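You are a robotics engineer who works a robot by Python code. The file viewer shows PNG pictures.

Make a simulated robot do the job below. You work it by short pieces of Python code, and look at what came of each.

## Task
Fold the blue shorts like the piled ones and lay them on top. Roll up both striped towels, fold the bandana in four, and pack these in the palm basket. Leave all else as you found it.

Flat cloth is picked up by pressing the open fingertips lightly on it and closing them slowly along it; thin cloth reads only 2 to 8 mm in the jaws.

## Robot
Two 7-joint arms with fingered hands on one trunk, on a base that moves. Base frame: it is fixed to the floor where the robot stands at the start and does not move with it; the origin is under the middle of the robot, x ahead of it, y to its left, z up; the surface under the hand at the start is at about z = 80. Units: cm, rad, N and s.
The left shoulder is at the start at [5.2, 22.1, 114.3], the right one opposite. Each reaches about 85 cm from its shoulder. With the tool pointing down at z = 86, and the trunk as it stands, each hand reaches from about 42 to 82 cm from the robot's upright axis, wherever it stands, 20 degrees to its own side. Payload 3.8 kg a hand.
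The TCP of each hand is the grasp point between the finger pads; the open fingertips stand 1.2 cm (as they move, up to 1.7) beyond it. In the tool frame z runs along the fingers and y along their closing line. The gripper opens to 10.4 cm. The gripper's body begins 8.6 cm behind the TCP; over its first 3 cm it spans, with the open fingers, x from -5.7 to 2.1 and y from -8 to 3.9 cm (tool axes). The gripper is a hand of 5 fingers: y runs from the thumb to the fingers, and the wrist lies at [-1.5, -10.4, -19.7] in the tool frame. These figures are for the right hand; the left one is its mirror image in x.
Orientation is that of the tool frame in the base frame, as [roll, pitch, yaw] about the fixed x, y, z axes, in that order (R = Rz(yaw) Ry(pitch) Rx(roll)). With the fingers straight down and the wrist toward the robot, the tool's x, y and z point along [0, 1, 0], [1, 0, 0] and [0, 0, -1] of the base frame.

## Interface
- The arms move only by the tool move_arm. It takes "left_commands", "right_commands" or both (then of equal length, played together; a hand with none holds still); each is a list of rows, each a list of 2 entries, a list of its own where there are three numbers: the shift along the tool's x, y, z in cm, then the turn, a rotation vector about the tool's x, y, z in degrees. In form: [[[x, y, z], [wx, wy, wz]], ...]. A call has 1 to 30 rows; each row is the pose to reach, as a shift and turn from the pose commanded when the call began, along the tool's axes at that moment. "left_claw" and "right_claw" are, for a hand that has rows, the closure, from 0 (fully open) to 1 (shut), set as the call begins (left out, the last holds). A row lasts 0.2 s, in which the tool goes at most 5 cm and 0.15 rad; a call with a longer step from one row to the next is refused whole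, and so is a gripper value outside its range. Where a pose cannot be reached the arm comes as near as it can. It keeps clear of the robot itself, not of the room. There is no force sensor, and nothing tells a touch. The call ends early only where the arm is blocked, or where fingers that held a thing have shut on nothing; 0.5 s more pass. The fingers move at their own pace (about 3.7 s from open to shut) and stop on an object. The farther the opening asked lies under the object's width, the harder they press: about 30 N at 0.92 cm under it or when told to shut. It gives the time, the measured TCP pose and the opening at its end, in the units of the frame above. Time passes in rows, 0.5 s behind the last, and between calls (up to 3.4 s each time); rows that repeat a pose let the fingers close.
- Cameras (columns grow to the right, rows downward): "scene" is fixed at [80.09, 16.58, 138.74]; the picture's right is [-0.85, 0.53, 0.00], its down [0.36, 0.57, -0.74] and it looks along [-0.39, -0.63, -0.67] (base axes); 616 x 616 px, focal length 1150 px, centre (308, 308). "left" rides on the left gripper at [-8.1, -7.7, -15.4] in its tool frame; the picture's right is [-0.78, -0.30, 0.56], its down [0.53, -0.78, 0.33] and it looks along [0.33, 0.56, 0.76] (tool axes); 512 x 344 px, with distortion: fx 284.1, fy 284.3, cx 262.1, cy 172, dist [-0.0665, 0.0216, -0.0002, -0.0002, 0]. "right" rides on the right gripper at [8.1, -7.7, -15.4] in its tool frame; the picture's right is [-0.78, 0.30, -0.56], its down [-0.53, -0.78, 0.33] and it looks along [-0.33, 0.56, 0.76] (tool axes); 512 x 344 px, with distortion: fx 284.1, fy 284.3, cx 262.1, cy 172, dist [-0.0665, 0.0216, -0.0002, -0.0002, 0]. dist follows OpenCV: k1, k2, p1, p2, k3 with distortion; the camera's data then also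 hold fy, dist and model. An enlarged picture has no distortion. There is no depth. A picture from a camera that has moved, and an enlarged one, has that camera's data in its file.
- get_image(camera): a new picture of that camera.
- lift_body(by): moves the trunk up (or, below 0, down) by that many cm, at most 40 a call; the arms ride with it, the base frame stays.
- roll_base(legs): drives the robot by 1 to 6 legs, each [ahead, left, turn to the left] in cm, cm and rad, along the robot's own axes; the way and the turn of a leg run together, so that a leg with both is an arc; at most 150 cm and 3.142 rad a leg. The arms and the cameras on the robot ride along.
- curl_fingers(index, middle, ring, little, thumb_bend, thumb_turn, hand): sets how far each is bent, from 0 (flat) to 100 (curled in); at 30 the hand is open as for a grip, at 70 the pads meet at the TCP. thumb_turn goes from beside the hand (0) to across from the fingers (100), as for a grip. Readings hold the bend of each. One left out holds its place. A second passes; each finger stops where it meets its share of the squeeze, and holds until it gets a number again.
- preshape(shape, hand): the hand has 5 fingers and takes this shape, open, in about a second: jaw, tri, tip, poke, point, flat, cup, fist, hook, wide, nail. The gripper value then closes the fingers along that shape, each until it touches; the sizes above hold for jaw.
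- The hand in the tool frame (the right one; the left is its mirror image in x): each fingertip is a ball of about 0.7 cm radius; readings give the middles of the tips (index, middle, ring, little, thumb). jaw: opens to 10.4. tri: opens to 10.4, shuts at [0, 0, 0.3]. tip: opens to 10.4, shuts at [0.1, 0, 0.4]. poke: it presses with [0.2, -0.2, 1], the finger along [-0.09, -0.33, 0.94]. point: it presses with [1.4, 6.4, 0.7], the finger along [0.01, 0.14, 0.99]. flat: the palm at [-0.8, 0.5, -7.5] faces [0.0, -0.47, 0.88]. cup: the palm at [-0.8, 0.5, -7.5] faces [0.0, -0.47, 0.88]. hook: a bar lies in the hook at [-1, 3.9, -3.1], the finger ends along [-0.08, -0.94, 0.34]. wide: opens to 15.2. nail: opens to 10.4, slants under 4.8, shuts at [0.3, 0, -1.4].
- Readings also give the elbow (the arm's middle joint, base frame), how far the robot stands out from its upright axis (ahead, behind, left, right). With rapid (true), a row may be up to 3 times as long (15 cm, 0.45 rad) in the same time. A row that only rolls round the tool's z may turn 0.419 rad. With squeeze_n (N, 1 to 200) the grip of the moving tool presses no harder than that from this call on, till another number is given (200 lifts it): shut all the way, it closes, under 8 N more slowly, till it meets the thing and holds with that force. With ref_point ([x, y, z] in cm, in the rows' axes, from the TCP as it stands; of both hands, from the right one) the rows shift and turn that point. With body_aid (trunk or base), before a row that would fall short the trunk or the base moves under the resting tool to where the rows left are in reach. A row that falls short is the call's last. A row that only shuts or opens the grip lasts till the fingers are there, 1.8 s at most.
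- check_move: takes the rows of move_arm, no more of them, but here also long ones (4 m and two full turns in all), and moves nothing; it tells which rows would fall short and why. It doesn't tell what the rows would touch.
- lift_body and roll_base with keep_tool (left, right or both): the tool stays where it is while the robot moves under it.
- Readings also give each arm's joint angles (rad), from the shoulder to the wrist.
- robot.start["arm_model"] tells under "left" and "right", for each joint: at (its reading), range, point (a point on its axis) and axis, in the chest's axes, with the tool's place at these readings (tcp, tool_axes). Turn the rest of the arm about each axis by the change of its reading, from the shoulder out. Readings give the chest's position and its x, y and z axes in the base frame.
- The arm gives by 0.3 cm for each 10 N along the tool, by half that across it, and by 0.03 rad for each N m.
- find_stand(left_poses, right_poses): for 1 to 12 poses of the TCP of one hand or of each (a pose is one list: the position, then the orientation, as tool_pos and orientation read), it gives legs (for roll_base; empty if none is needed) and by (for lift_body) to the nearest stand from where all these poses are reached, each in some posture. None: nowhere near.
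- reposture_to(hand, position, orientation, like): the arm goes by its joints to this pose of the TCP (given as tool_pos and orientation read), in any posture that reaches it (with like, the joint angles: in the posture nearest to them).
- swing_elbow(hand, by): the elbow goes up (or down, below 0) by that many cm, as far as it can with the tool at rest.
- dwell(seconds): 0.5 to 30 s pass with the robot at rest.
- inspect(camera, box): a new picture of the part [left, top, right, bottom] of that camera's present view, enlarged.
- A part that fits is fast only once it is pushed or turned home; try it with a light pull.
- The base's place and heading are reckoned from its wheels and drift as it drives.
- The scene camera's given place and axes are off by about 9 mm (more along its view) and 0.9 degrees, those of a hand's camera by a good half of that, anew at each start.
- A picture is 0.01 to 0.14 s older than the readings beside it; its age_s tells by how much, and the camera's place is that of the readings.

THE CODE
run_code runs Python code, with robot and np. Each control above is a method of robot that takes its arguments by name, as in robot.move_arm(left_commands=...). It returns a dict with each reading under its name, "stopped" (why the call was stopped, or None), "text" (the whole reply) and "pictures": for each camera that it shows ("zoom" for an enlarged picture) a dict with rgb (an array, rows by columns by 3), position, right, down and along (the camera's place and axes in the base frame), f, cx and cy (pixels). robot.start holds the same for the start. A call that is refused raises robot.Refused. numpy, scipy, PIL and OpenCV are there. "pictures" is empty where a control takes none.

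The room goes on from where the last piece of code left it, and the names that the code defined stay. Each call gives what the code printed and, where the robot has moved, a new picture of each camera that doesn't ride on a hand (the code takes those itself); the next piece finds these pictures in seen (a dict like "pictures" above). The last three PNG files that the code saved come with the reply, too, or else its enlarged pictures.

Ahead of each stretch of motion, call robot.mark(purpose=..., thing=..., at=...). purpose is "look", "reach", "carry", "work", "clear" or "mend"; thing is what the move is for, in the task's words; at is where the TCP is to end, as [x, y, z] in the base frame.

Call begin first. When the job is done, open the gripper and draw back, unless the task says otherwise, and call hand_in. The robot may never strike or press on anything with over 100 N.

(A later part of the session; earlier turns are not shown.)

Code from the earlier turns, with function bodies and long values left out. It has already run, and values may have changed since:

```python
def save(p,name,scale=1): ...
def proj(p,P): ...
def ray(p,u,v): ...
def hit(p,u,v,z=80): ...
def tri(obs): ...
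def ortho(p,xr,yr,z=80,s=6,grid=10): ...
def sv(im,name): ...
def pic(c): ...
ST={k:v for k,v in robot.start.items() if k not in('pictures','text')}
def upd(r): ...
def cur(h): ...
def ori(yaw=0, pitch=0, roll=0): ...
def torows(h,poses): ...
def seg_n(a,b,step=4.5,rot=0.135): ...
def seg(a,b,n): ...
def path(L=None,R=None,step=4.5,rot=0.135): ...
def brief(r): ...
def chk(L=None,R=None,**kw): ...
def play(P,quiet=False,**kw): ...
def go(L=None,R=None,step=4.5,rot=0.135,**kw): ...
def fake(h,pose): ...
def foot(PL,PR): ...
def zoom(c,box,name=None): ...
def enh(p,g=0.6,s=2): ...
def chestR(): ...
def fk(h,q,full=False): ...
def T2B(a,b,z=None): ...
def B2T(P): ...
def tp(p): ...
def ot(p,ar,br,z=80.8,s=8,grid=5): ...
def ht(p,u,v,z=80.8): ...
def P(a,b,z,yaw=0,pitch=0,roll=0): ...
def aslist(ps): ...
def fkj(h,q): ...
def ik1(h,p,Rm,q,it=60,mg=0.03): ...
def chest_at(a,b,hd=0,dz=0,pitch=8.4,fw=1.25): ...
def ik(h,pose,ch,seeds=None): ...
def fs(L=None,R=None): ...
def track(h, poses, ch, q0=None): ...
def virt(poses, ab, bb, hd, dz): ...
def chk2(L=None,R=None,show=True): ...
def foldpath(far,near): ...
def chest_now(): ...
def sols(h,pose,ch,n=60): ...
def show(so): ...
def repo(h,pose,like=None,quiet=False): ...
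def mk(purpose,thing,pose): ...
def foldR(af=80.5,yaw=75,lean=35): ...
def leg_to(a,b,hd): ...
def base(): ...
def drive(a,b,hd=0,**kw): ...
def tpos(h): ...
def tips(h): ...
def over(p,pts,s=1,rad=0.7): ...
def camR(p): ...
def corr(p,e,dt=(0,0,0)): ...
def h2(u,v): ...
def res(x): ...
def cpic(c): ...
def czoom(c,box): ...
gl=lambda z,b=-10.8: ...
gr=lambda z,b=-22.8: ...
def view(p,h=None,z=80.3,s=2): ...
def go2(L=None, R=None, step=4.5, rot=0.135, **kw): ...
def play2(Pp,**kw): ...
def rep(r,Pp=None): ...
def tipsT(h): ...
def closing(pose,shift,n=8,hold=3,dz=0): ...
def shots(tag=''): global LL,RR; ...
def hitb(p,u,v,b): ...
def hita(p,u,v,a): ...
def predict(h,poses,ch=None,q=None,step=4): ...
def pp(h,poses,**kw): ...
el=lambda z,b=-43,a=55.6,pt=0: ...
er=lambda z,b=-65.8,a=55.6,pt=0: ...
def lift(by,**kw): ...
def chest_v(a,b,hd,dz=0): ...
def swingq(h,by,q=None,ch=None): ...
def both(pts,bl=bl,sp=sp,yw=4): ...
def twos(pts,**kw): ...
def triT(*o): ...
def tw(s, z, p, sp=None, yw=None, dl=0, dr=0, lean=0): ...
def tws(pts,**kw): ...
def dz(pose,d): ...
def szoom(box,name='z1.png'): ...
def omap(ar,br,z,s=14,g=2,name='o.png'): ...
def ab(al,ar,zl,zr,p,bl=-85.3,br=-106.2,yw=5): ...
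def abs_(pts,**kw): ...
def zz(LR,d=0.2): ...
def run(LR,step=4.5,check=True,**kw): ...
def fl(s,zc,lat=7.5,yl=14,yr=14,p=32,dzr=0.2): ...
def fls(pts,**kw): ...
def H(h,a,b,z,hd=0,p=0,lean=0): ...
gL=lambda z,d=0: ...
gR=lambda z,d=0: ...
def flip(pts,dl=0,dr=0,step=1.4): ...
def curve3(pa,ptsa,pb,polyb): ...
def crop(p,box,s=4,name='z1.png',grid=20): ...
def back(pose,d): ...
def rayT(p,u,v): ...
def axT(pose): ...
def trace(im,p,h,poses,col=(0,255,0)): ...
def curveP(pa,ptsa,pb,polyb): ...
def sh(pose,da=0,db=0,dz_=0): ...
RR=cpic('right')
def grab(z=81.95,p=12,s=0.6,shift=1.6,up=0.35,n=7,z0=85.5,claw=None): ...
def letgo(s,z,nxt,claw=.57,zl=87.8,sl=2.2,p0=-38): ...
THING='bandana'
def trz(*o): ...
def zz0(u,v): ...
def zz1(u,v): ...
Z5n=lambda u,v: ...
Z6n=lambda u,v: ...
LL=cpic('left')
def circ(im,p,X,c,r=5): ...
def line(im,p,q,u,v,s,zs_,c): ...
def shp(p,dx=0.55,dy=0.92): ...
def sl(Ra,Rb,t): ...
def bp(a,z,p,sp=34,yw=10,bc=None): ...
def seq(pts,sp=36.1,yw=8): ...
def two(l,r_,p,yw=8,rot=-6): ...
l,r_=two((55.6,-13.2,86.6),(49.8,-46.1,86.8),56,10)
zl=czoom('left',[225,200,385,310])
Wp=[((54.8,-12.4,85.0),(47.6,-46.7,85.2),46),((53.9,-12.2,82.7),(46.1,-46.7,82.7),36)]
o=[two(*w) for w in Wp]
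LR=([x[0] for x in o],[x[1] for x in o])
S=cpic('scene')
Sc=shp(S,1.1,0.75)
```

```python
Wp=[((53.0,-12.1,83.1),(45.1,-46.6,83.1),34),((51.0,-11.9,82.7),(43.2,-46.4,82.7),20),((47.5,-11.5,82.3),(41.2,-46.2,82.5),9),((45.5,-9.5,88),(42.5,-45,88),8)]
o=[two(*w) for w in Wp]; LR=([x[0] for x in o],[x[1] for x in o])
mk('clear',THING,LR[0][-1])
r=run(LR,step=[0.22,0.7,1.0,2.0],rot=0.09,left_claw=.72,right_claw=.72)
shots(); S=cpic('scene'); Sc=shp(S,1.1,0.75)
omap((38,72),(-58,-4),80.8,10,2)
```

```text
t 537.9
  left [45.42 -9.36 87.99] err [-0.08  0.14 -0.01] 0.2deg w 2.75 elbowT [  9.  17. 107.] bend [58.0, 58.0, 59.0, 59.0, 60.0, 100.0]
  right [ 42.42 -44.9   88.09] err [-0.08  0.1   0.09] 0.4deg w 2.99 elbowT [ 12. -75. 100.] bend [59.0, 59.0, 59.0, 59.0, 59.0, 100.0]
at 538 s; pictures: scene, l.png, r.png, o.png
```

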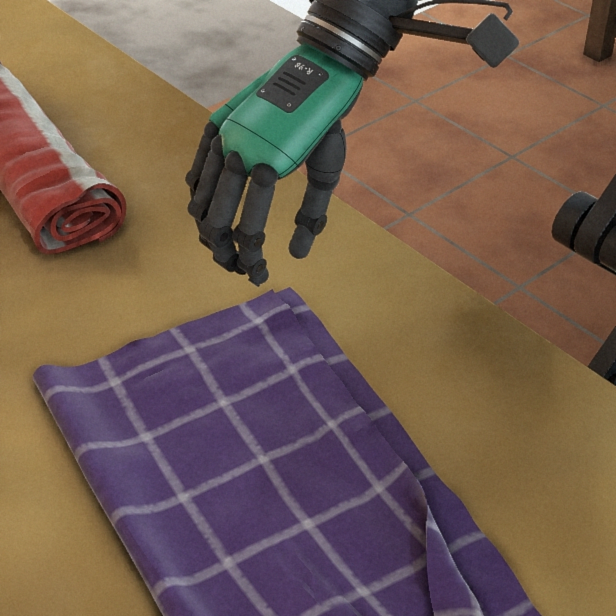

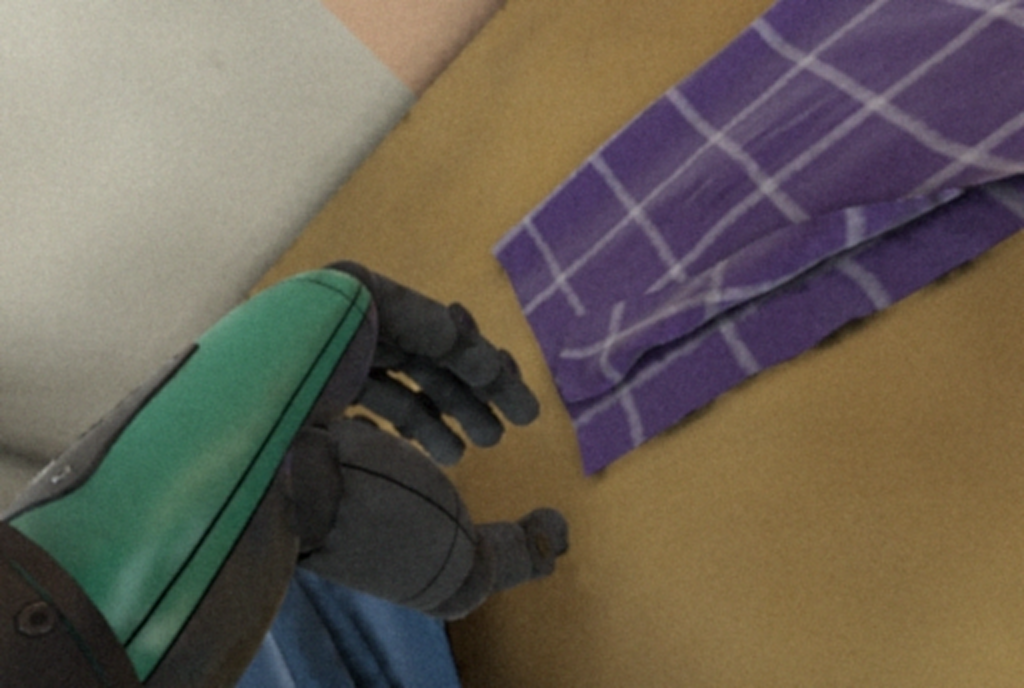

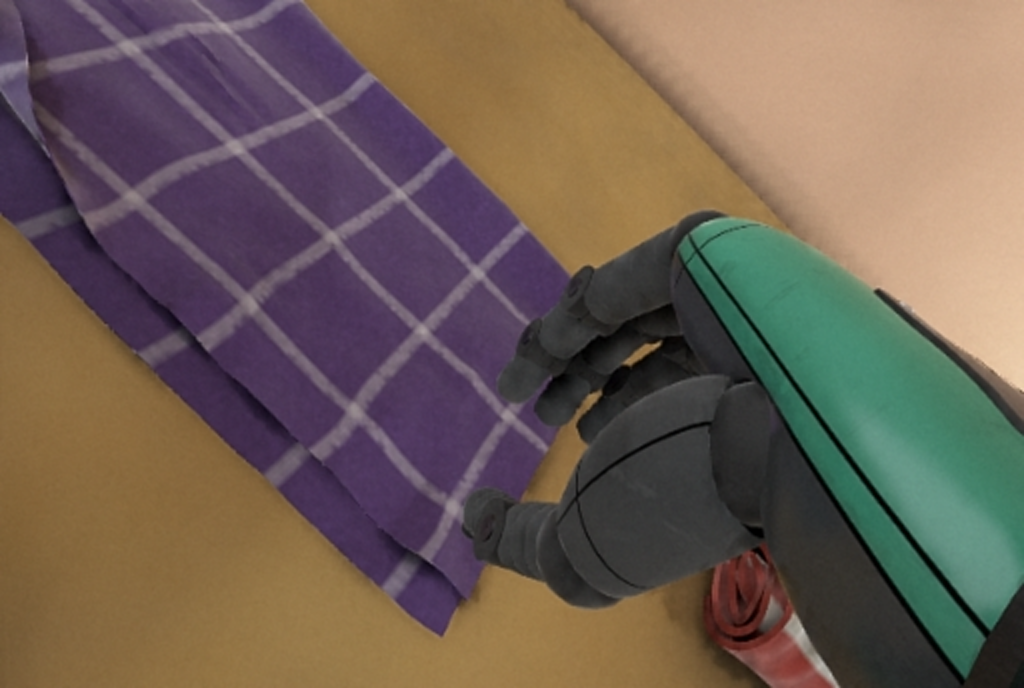

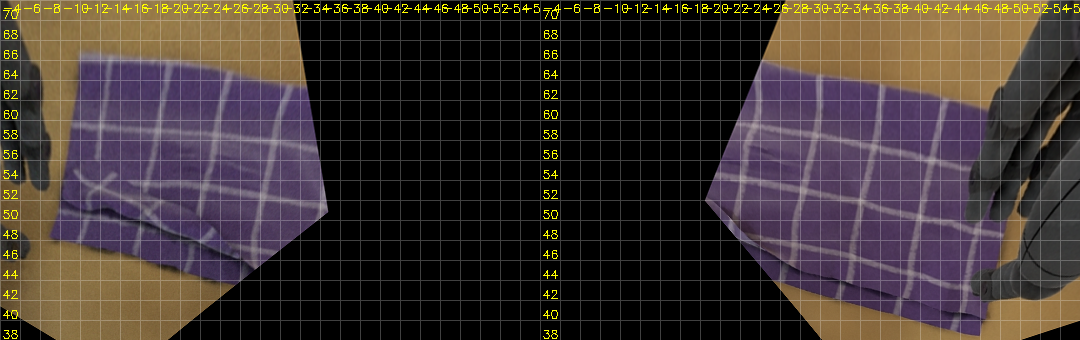

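```python
zl=czoom('left',[260,70,512,250]); sv(enh(zl,0.6,2),'z3.png')
sv(ot(zl,(40,62),(-34,-6),80.9,32,2),'o.png')
zs=szoom([380,420,560,616],'z1.png')
```

```text
at 538 s; pictures: z3.png, o.png, z1.png
```

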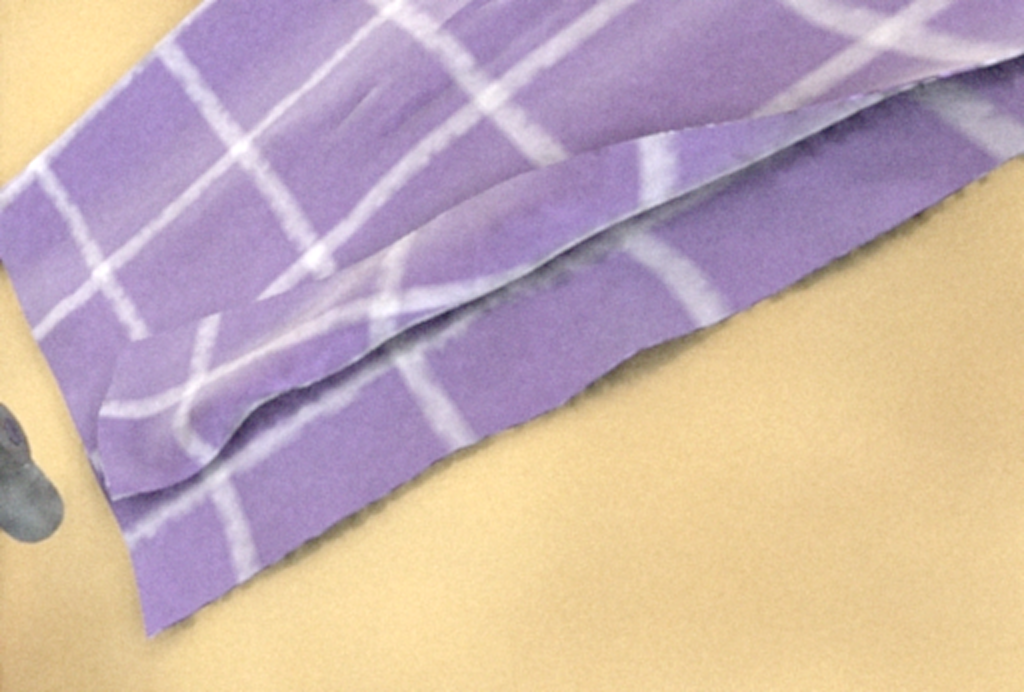

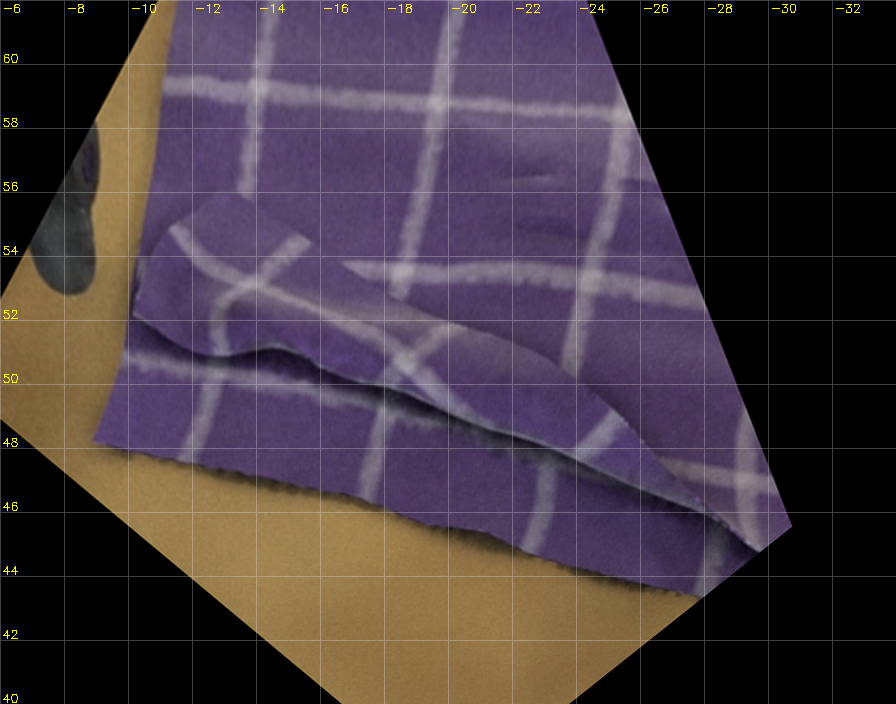

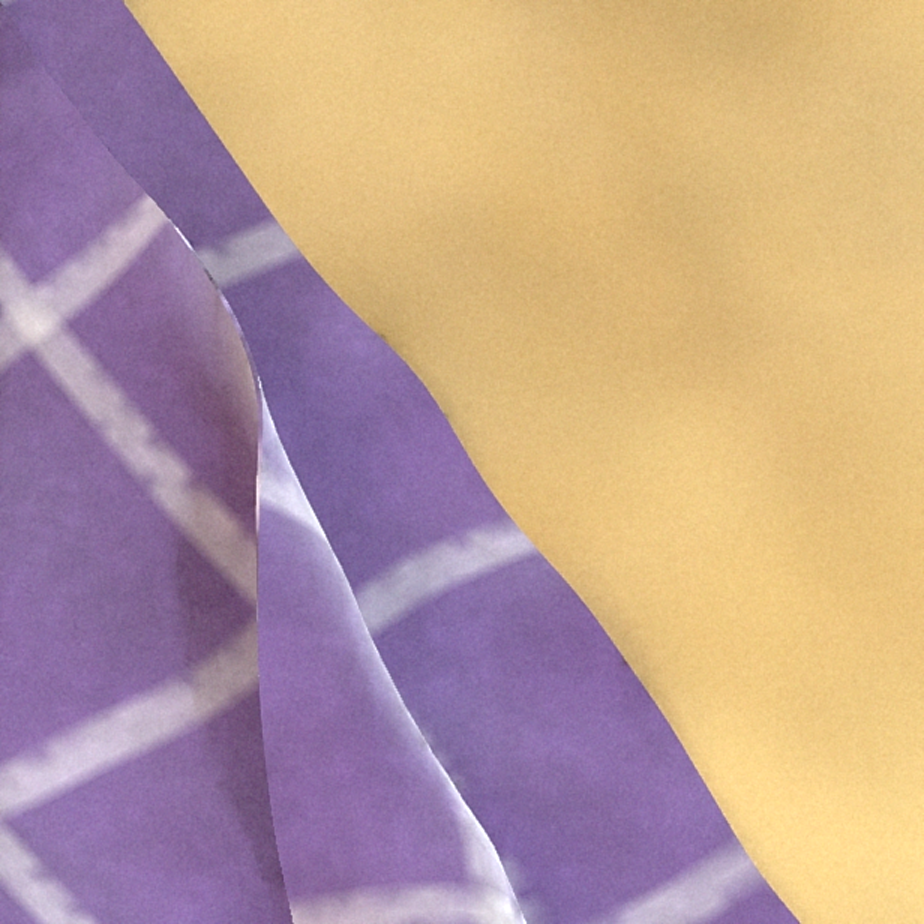

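```python
zr=czoom('right',[0,0,110,130]); sv(enh(zr,0.6,2),'z2.png')
zsc=shp(zs,1.1,0.75)
print('mouth L+scene',trz((zl,*h2(660,136)),(zsc,260/1.5,490/1.5)))
print('loop L+scene',trz((zl,*h2(655,200)),(zsc,318/1.5,525/1.5)))
print('lower edge L+scene',trz((zl,*h2(712,320)),(zsc,527/1.5,533/1.5)), trz((zl,*h2(1015,158)),(zsc,287/1.5,235/1.5)))
print('mouth L+R',trz((zl,*h2(660,136)),(RR,*h2(26,66))))
print('lower edge L+R',trz((zl,*h2(1015,158)),(RR,*h2(24,232))))
print('pile edge',[ht(LL,*h2(*uv),z).tolist() for uv in [(445,622),(462,685)] for z in (84,88)])
for uv in [(113,498),(215,455),(385,340),(640,212),(870,105),(128,343),(150,635)]: print(uv,ht(zl,*h2(*uv),81.2))
```

```text
mouth L+scene ([47.9, -24.7, 82.3], [0.06, 0.06])
loop L+scene ([47.3, -23.9, 81.6], [0.12, 0.12])
lower edge L+scene ([44.9, -22.5, 80.8], [0.0, 0.0]) ([43.5, -28.1, 80.6], [0.14, 0.14])
mouth L+R ([48.0, -24.6, 82.7], [0.29, 0.29])
lower edge L+R ([43.7, -28.0, 80.6], [0.23, 0.23])
pile edge [[45.5, -1.4, 84.0], [43.1, -4.5, 88.0], [43.0, -1.3, 84.0], [41.1, -4.3, 88.0]]
(113, 498) [ 52.  -10.3  81.2]
(215, 455) [ 50.7 -13.1  81.2]
(385, 340) [ 49.7 -18.   81.2]
(640, 212) [ 47.6 -23.6  81.2]
(870, 105) [ 45.9 -27.6  81.2]
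(128, 343) [ 55.8 -13.3  81.2]
(150, 635) [48.  -9.1 81.2]
at 538 s; pictures: z2.png
```

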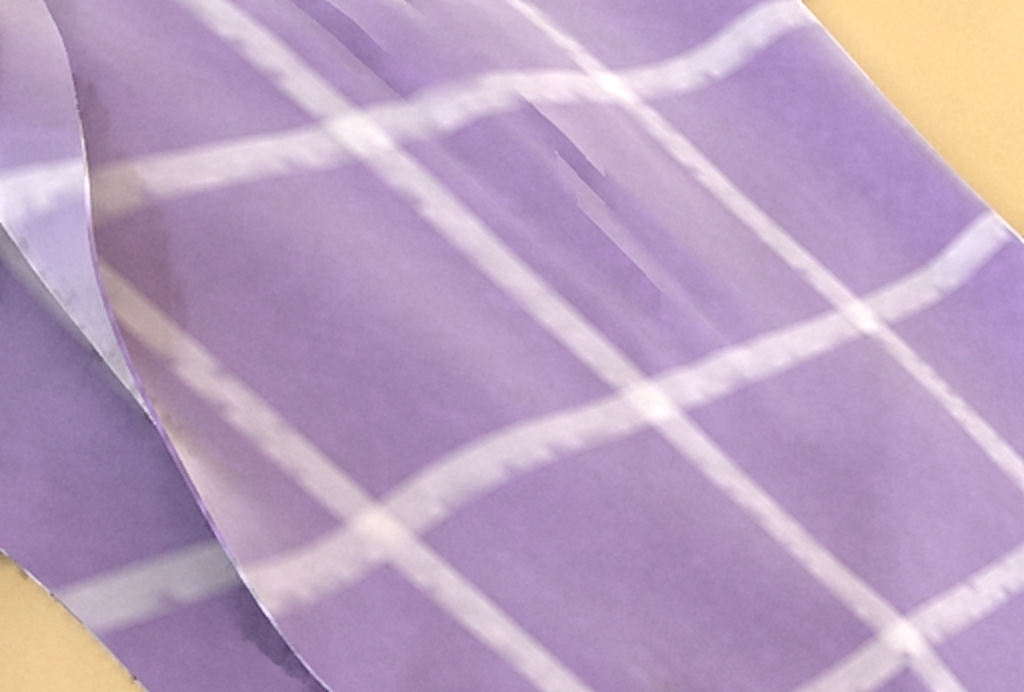

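```python
def byTip(h,a,b,z,hd,p,lean=0,tip=(0,-2.95,0.27)):
    P,R=H(h,a,b,z,hd,p,lean); return (P-R.apply(tip),R)
zt=82.05
Rw=[byTip('right',46.5,-37,86.5,45,28),byTip('right',47.8,-30.5,82.8,68,35),byTip('right',47.7,-28.5,zt,68,35)]
Lw=[H('left',47,-4,96,-35,5),H('left',50,1,99,-58,0),H('left',50,1.5,99,-60,0)]
Rp=[byTip('right',a,b,z,hd,35) for a,b,z,hd in [(47.6,-25,zt,68),(47.9,-21,zt,68),(48.3,-17,zt,68),(48.2,-13.6,zt,66),(45.6,-12.4,zt,62),(44,-14,86,60)]]
chk2(Lw+[Lw[-1]]*len(Rp),Rw+Rp); pp('left',Lw); pp('right',Rw+Rp)
for ps in Rp: print([B2T(ps[0]+ps[1].apply(t)).round(1).tolist() for t in [(0.6,2.95,.4),(-4.2,3.1,-1.3),(8.1,-7.7,-15.4)]])
```

```text
every row is in reach
left [([9, 19, 111], True), ([14, 16, 110], True), ([15, 16, 110], True)] q [ 1.12  1.07 -0.71  1.46  1.72 -1.42 -0.78]
right [([15, -74, 102], True), ([19, -69, 100], True), ([19, -68, 100], True), ([21, -66, 100], True), ([23, -63, 101], True), ([24, -60, 101], True), ([26, -57, 104], True), ([29, -55, 112], True), ([29, -56, 117], True)] q [ 1.77  0.18 -2.2   1.64  2.53  0.45 -0.75]
[[48.9, -20.2, 85.3], [53.0, -22.8, 86.8], [35.3, -33.9, 92.2]]
[[49.2, -16.2, 85.3], [53.3, -18.8, 86.8], [35.6, -29.9, 92.2]]
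[[49.6, -12.2, 85.3], [53.7, -14.8, 86.8], [36.0, -25.9, 92.2]]
[[49.6, -8.9, 85.3], [53.7, -11.6, 86.8], [35.6, -22.1, 92.2]]
[[47.4, -7.8, 85.3], [51.2, -10.8, 86.8], [32.4, -20.0, 92.2]]
[[45.9, -9.4, 89.3], [49.7, -12.6, 90.8], [30.5, -21.1, 96.1]]
at 538 s; pictures: scene
```

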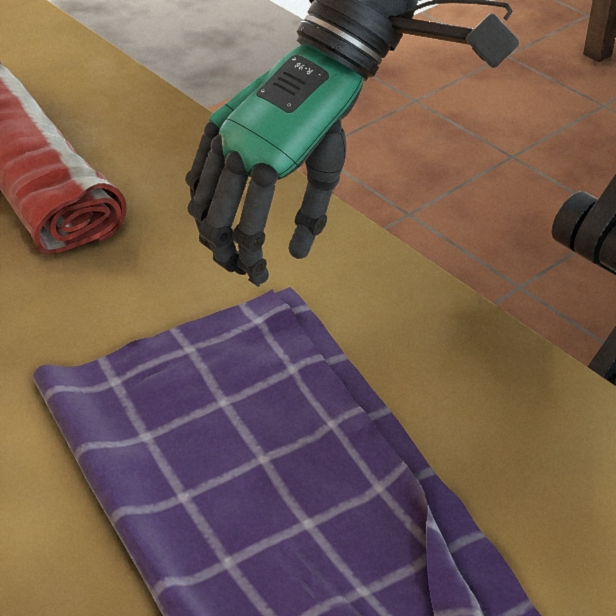

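```python
tp55=(0,-3.45,0.27)
def bt(a,b,z,hd,p): return byTip('right',a,b,z,hd,p,tip=tp55)
Rw=[bt(46,-38,86.5,32,22),bt(47.8,-30.8,82.9,50,26),bt(47.7,-28.5,zt,50,26)]
Rp=[bt(a,b,z,hd,26) for a,b,z,hd in [(47.6,-25,zt,50),(47.9,-21,zt,50),(48.3,-17,zt,50),(48.2,-13.6,zt,50),(45.6,-12.4,zt,50),(44,-14,86,50)]]
chk2(Lw+[Lw[-1]]*len(Rp),Rw+Rp)
for q,e,ok in predict('right',Rw+Rp): print(np.round(q,2),np.round(e),ok)
for ps in Rp: print([B2T(ps[0]+ps[1].apply(t)).round(1).tolist() for t in [(0.6,3.45,.4),(-4.2,3.5,-1.3),(8.1,-7.7,-15.4)]])
print(ST['right_joints'] if 'right_joints' in ST else [k for k in ST if 'right' in k])
```

```text
every row is in reach
[ 0.77  0.81 -0.96  2.03  0.45 -0.78  0.62] [ 15. -73. 100.] True
[ 0.94  0.67 -1.19  1.75  0.77 -0.45  0.24] [ 19. -69. 100.] True
[ 0.91  0.59 -1.18  1.71  0.7  -0.47  0.27] [ 19. -67.  99.] True
[ 0.9   0.49 -1.17  1.67  0.61 -0.52  0.31] [ 20. -64.  98.] True
[ 0.9   0.36 -1.17  1.58  0.55 -0.55  0.34] [ 21. -61.  97.] True
[ 0.92  0.23 -1.17  1.47  0.49 -0.56  0.35] [ 22. -57.  97.] True
[ 0.93  0.12 -1.17  1.38  0.44 -0.57  0.37] [ 22. -54.  97.] True
[ 0.87  0.11 -1.17  1.45  0.34 -0.62  0.43] [ 21. -54.  96.] True
[ 0.88  0.18 -1.14  1.63  0.36 -0.75  0.45] [ 21. -56.  96.] True
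[[51.2, -19.8, 85.0], [54.4, -23.4, 86.5], [34.5, -28.0, 94.3]]
[[51.5, -15.8, 85.0], [54.7, -19.4, 86.5], [34.8, -24.0, 94.3]]
[[51.9, -11.8, 85.0], [55.1, -15.4, 86.5], [35.2, -20.0, 94.3]]
[[51.8, -8.4, 85.0], [55.0, -12.0, 86.5], [35.1, -16.6, 94.3]]
[[49.2, -7.2, 85.0], [52.4, -10.8, 86.5], [32.5, -15.4, 94.3]]
[[47.6, -8.8, 88.9], [50.8, -12.4, 90.5], [30.9, -17.0, 98.2]]
['right_tool_pos', 'right_orientation', 'right_width', 'right_shape', 'right_bend', 'right_fingertips', 'right_joint angles', 'right_elbow', "right joints allow a turn about the tool's z of"]
at 538 s; pictures: scene
```

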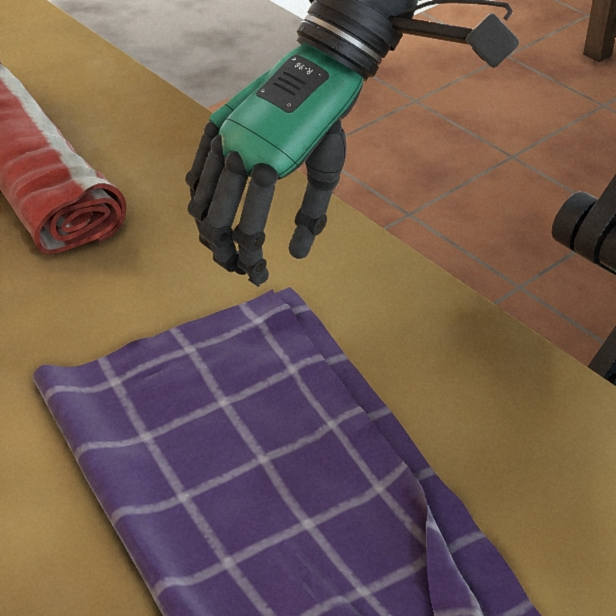

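```python
mk('mend',THING,Rp[1])
r=run((Lw+[Lw[-1]]*2,Rw+Rp[:2]),step=[3.5,2.2,1.2,1.2,1.2],left_claw=.55,right_claw=.47)
shots(); print(tipsT('right'))
```

```text
t 542.2
  left [50.02  1.63 98.95] err [ 0.02  0.13 -0.05] 0.3deg w 4.33 elbowT [ 15.  16. 109.] bend [52.0, 52.0, 52.0, 52.0, 53.0, 100.0]
  right [ 49.74 -18.61  83.82] err [-0.08  0.1   0.01] 0.2deg w 5.51 elbowT [ 21. -61.  97.] bend [49.0, 49.0, 49.0, 49.0, 49.0, 100.0]
[[ 51.4  -15.79  84.89]
 [ 52.67 -16.95  84.99]
 [ 53.84 -17.9   85.28]
 [ 54.72 -19.18  86.55]
 [ 47.7  -20.95  82.01]]
at 542 s; pictures: scene, l.png, r.png
```

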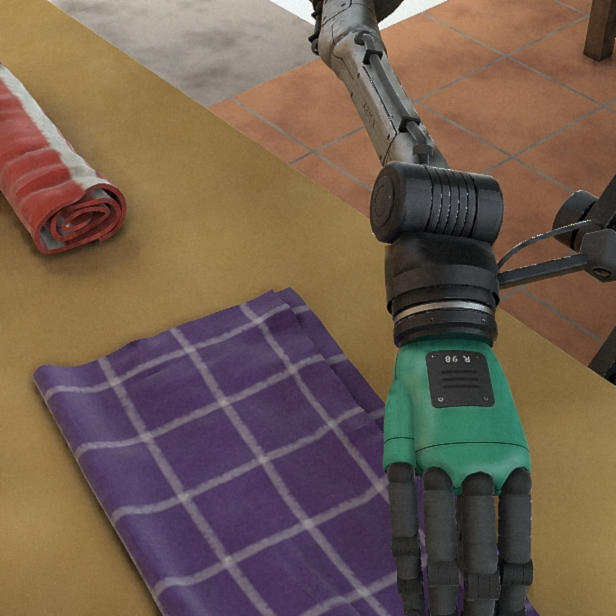

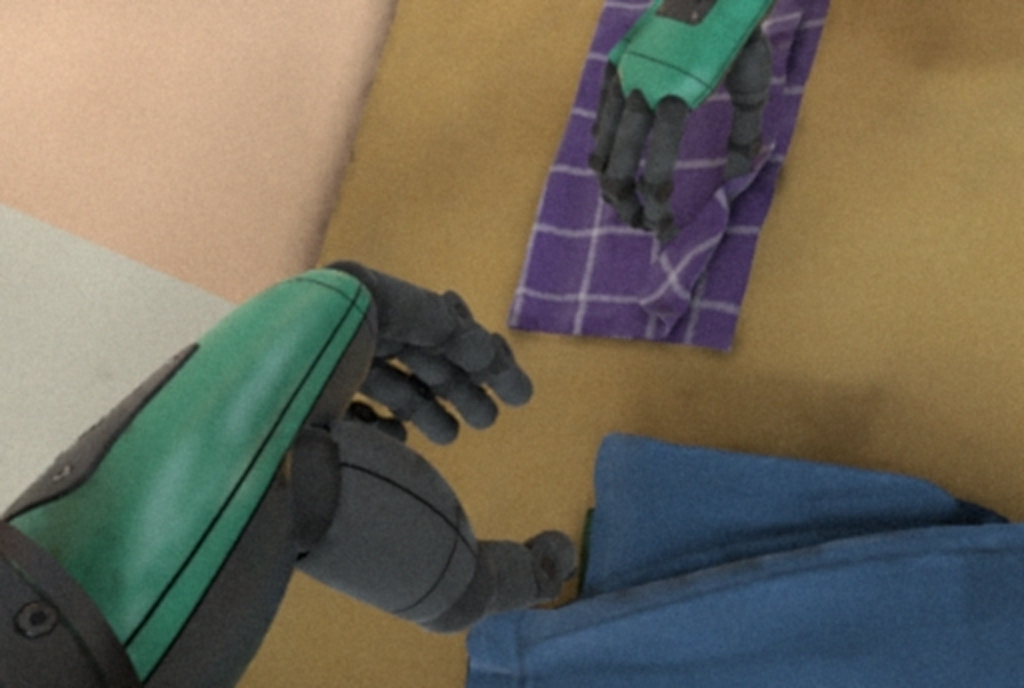

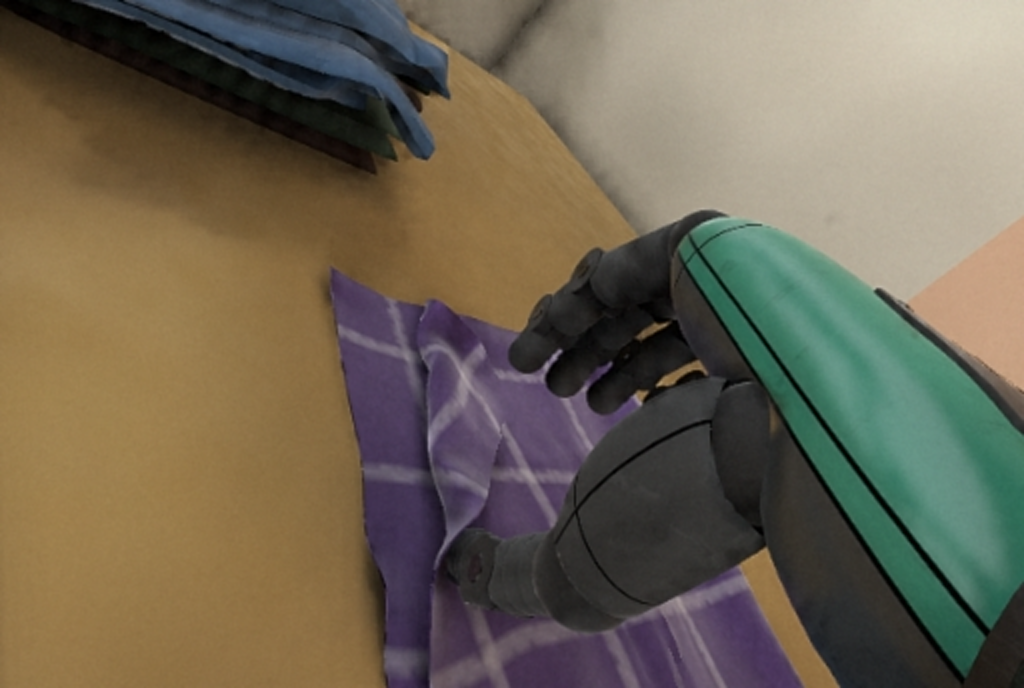

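```python
zr=czoom('right',[170,200,300,320]); sv(enh(zr,0.6,2),'z2.png')
zl=czoom('left',[300,50,420,180]); sv(enh(zl,0.6,2),'z3.png')
```

```text
at 542 s; pictures: z2.png, z3.png
```

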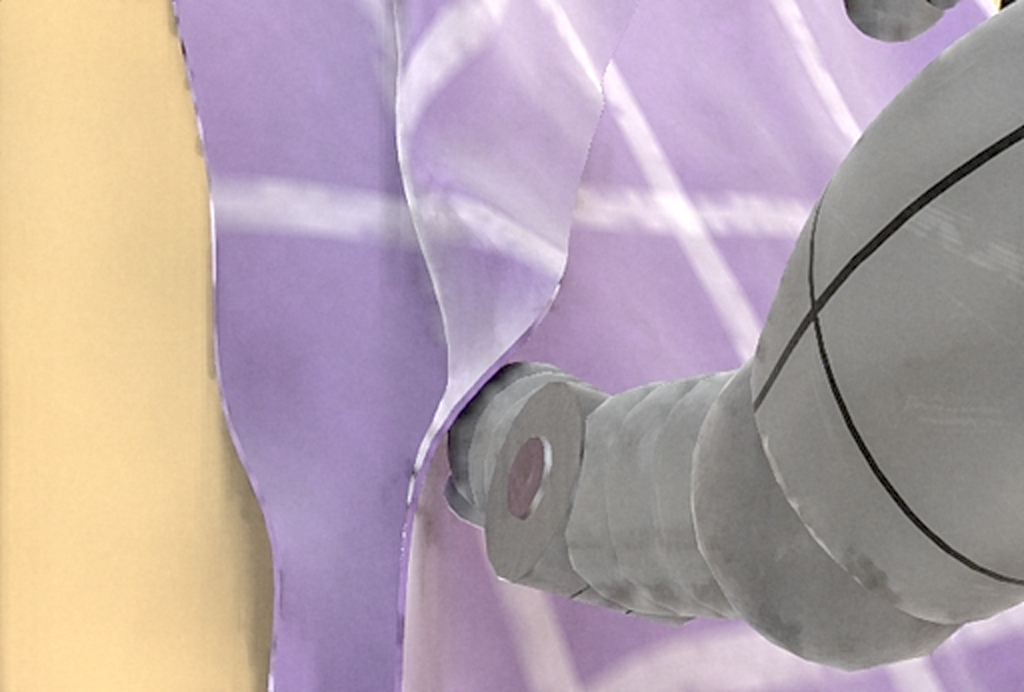

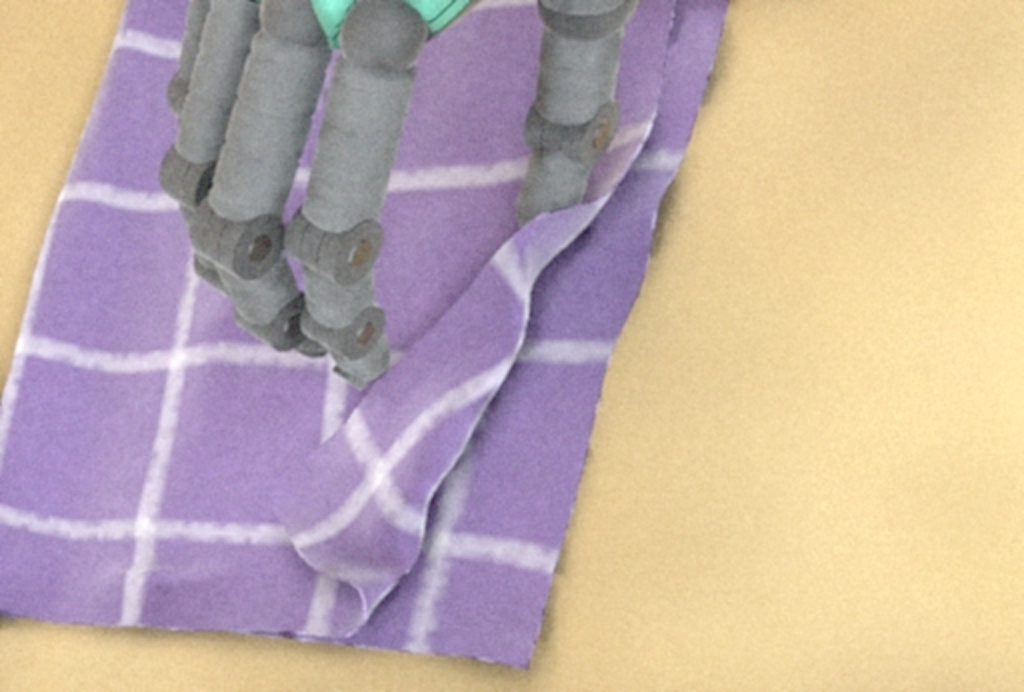

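```python
Rp2=[bt(a,b,z,hd,26) for a,b,z,hd in [(48.6,-17,zt,50),(49.0,-13.6,zt,50),(47.6,-12.2,zt,50),(44.8,-12.2,zt+0.1,50),(43.5,-16,87.5,50)]]
mk('mend',THING,Rp2[3])
r=run((None,Rp2),step=[1.0,1.0,0.9,1.0,2.2])
shots(); zl=czoom('left',[240,0,440,190]); sv(enh(zl,0.7,2),'z3.png')
```

```text
t 546.3
  left [50.    1.59 98.96] err [ 0.    0.09 -0.04] 0.3deg w 4.33 elbowT [ 15.  16. 109.] bend [52.0, 52.0, 52.0, 52.0, 53.0, 100.0]
  right [ 45.34 -13.62  89.28] err [-0.08  0.1   0.02] 0.2deg w 5.51 elbowT [ 21. -58.  97.] bend [49.0, 49.0, 49.0, 49.0, 49.0, 100.0]
at 546 s; pictures: scene, l.png, r.png, z3.png
```

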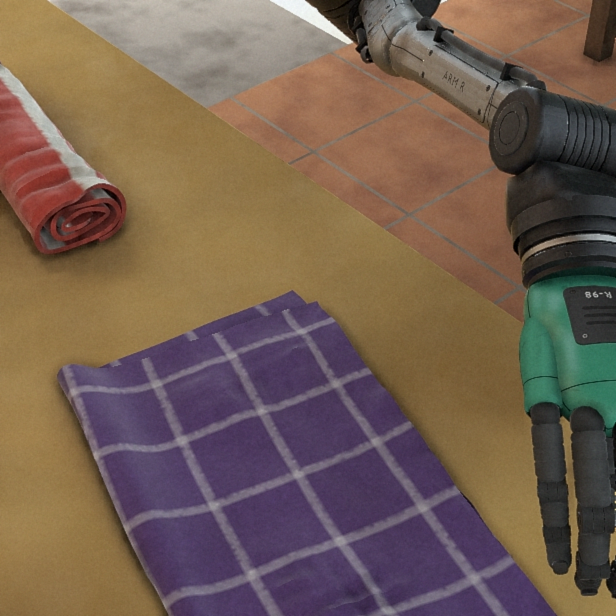

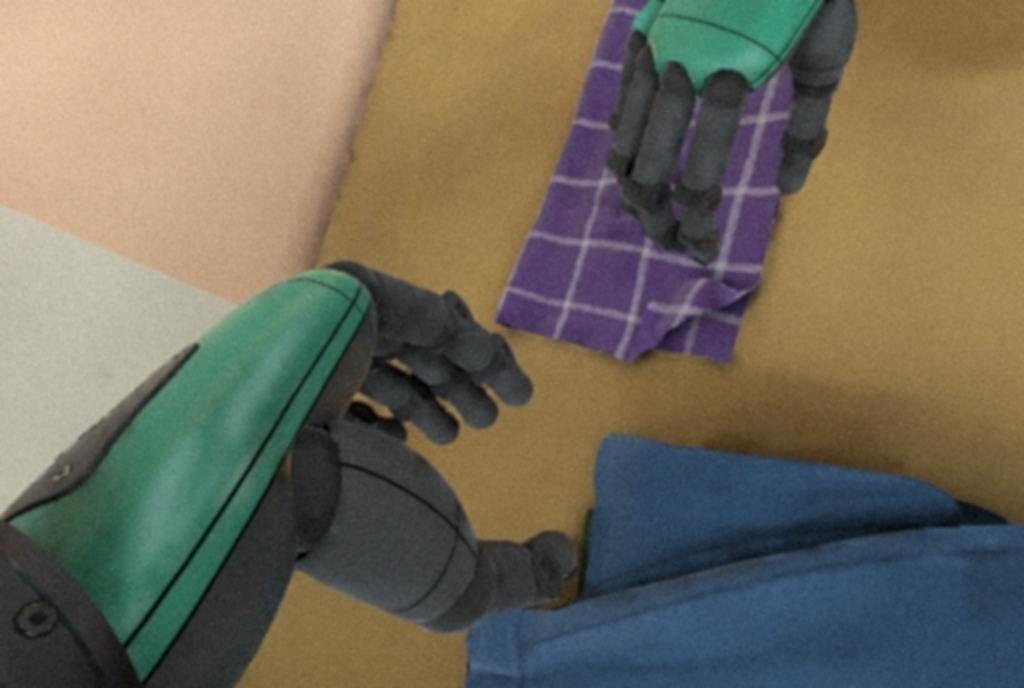

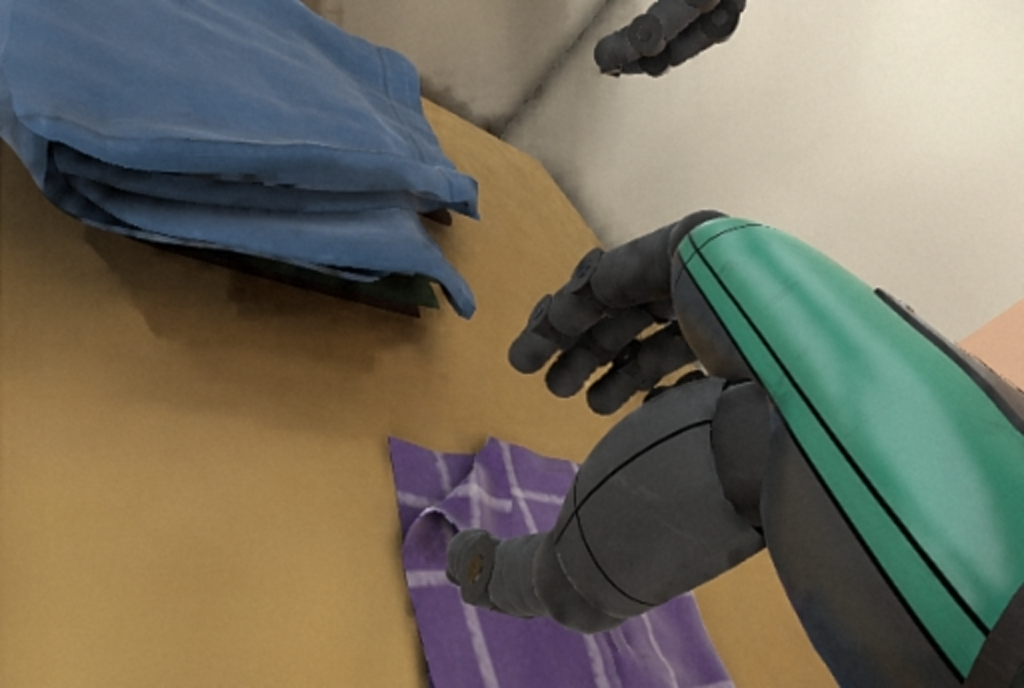

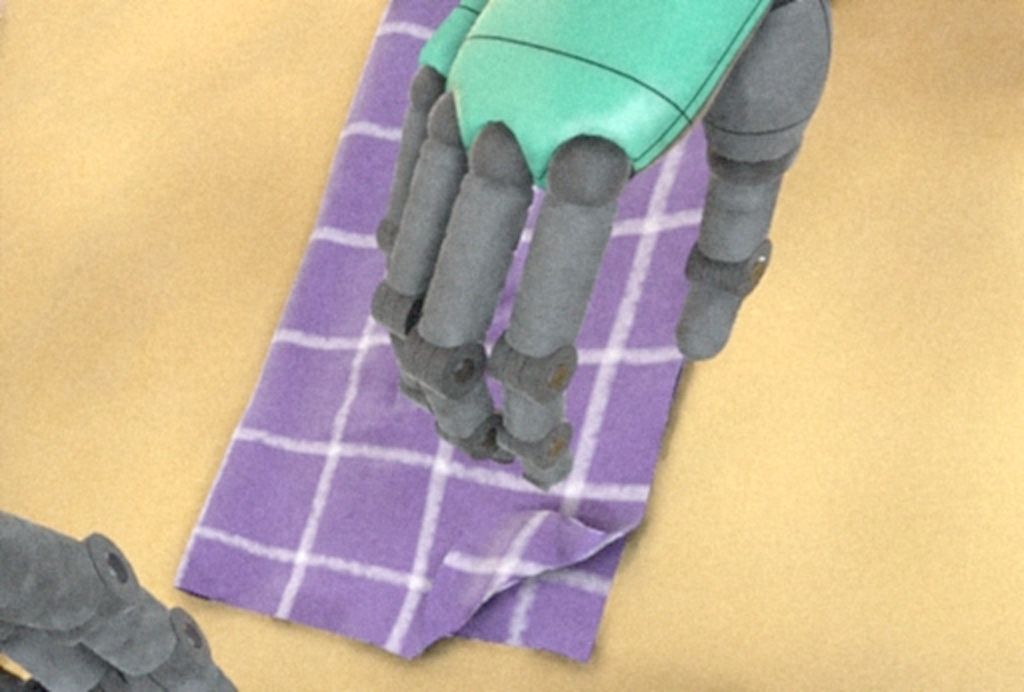

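```python
zl=czoom('left',[300,125,400,195]); sv(enh(zl,0.7,2),'z3.png')
zr=czoom('right',[180,205,290,305]); sv(enh(zr,0.6,2),'z2.png')
sv(np.hstack([ot(zl,(42,60),(-20,-4),80.9,32,2),ot(zr,(42,60),(-20,-4),80.9,32,2)]),'o.png')
```

```text
at 546 s; pictures: z3.png, z2.png, o.png
```

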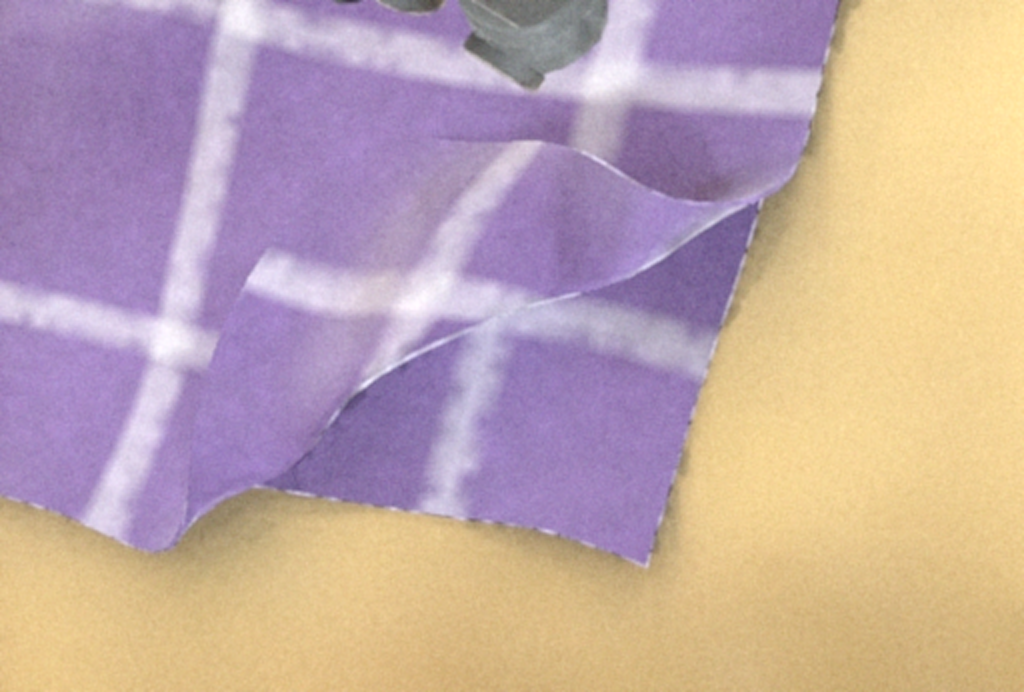

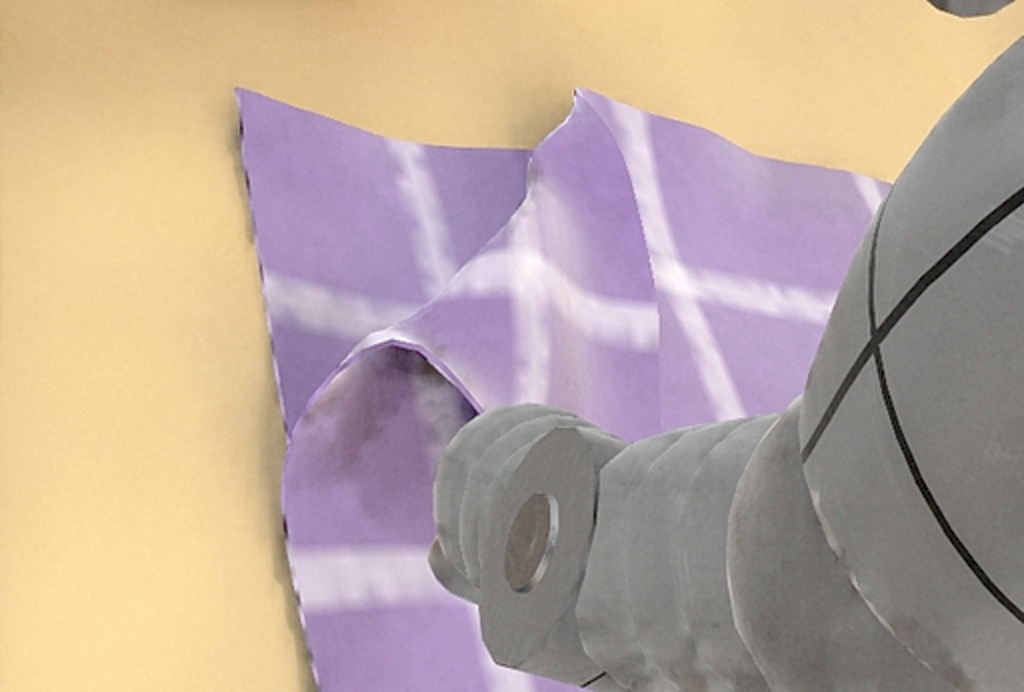

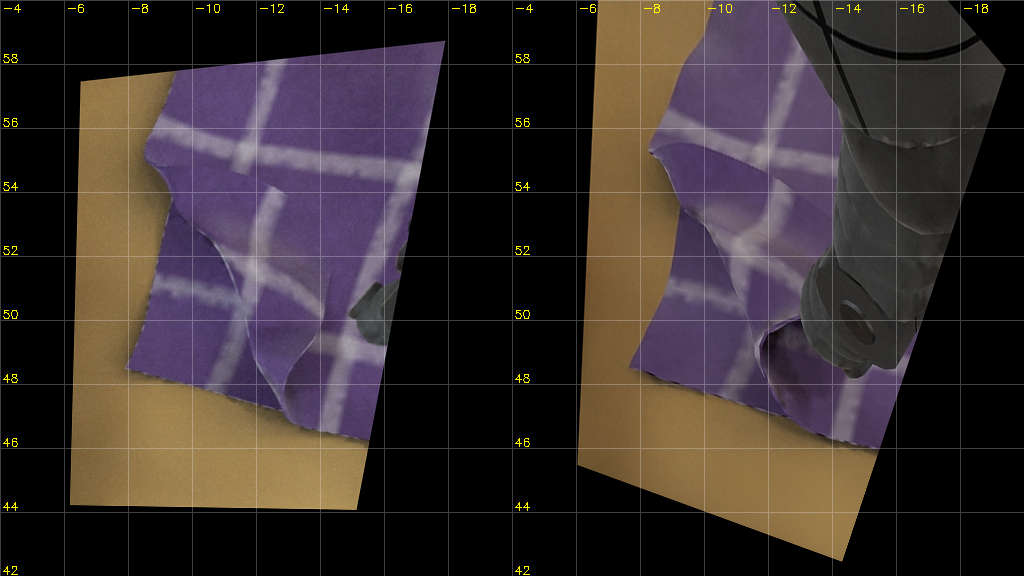

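```python
print('blue corner',triT((LL,607,437),(RR,472,318)))
curve3(LL,[(700,447),(800,460),(900,477)],RR,[(470,315),(430,278),(370,283),(280,262),(180,243),(90,222),(45,195)])
print('arch'); curve3(zl,[(700,203),(640,183),(590,155),(535,141)],zr,[(288,440),(310,400),(350,360),(395,343),(440,365),(480,412)])
print('corner lower',triT((zl,648,567),(zr,235,87)),'fold end',triT((zl,160,551),(zr,577,90)))
```

```text
blue corner (array([54.58, -2.59, 84.42]), array([0.03, 0.03]))
(700, 447) -> [392. 281.] [48.5 -1.9 85.5] 0.0
(800, 460) -> [295. 266.] [43.8 -1.5 85. ] 0.03
(900, 477) -> [184. 244.] [39.6 -0.9 84.7] 0.01
arch
(700, 203) -> [371. 352.] [ 47.6 -12.3  82.1] 0.0
(640, 183) -> [429. 360.] [ 48.3 -12.6  82.2] 0.0
(590, 155) -> [478. 410.] [ 49.1 -13.3  81.9] 0.0
(535, 141) -> [480. 412.] [ 49.6 -13.4  81.8] 0.32
corner lower (array([48.38, -7.8 , 81.11]), array([0.04, 0.04])) fold end (array([55.07, -8.41, 81.09]), array([0.01, 0.01]))
at 546 s; pictures: none, as the robot has not moved
```

```python
S=cpic('scene'); Sc=shp(S,1.1,0.75); shots()
sv(np.hstack([ot(Sc,(34,72),(-56,-4),80.8,14,2),ot(LL,(34,72),(-56,-4),80.8,14,2)]),'o.png')
print('scene: lower RN',ht(Sc,292,291,80.5),'top RN',ht(Sc,317,301,80.8),'RF',ht(Sc,60,372,81))
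print('lines top layer near->far')
for row in [[(302,331),(230,354),(156,383),(78,391)],[(335,382),(258,410),(183,441),(97,451)],[(373,443),(297,475),(213,506),(128,523)],[(420,508),(338,541),(253,575),(168,600)],[(475,579),(392,611)]]:
    print([ht(Sc,*uv,80.8).tolist() for uv in row])
print('near edge',[ht(Sc,*uv,80.8).tolist() for uv in [(412,425),(457,488),(512,558)]])
print('left cam corners',ht(LL,*h2(729,362),80.8),ht(LL,*h2(497,319),81))
```

```text
scene: lower RN [ 39.  -47.9  80.5] top RN [ 38.5 -45.5  80.8] RF [ 57.4 -51.5  81. ]
lines top layer near->far
[[41.5, -43.8, 80.8], [47.1, -45.3, 80.8], [52.8, -46.4, 80.8], [57.4, -49.3, 80.8]]
[[43.2, -38.3, 80.8], [49.0, -39.7, 80.8], [54.6, -40.8, 80.8], [59.4, -43.8, 80.8]]
[[45.0, -32.4, 80.8], [50.7, -33.6, 80.8], [56.3, -35.2, 80.8], [61.2, -37.6, 80.8]]
[[46.5, -26.5, 80.8], [52.1, -28.0, 80.8], [57.7, -29.5, 80.8], [62.6, -31.4, 80.8]]
[[47.7, -20.6, 80.8], [53.1, -22.2, 80.8]]
near edge [[41.9, -31.8, 80.8], [43.5, -26.1, 80.8], [44.9, -20.1, 80.8]]
left cam corners [48.5 -8.2 80.8] [ 67.5 -12.9  81. ]
at 546 s; pictures: l.png, r.png, o.png
```

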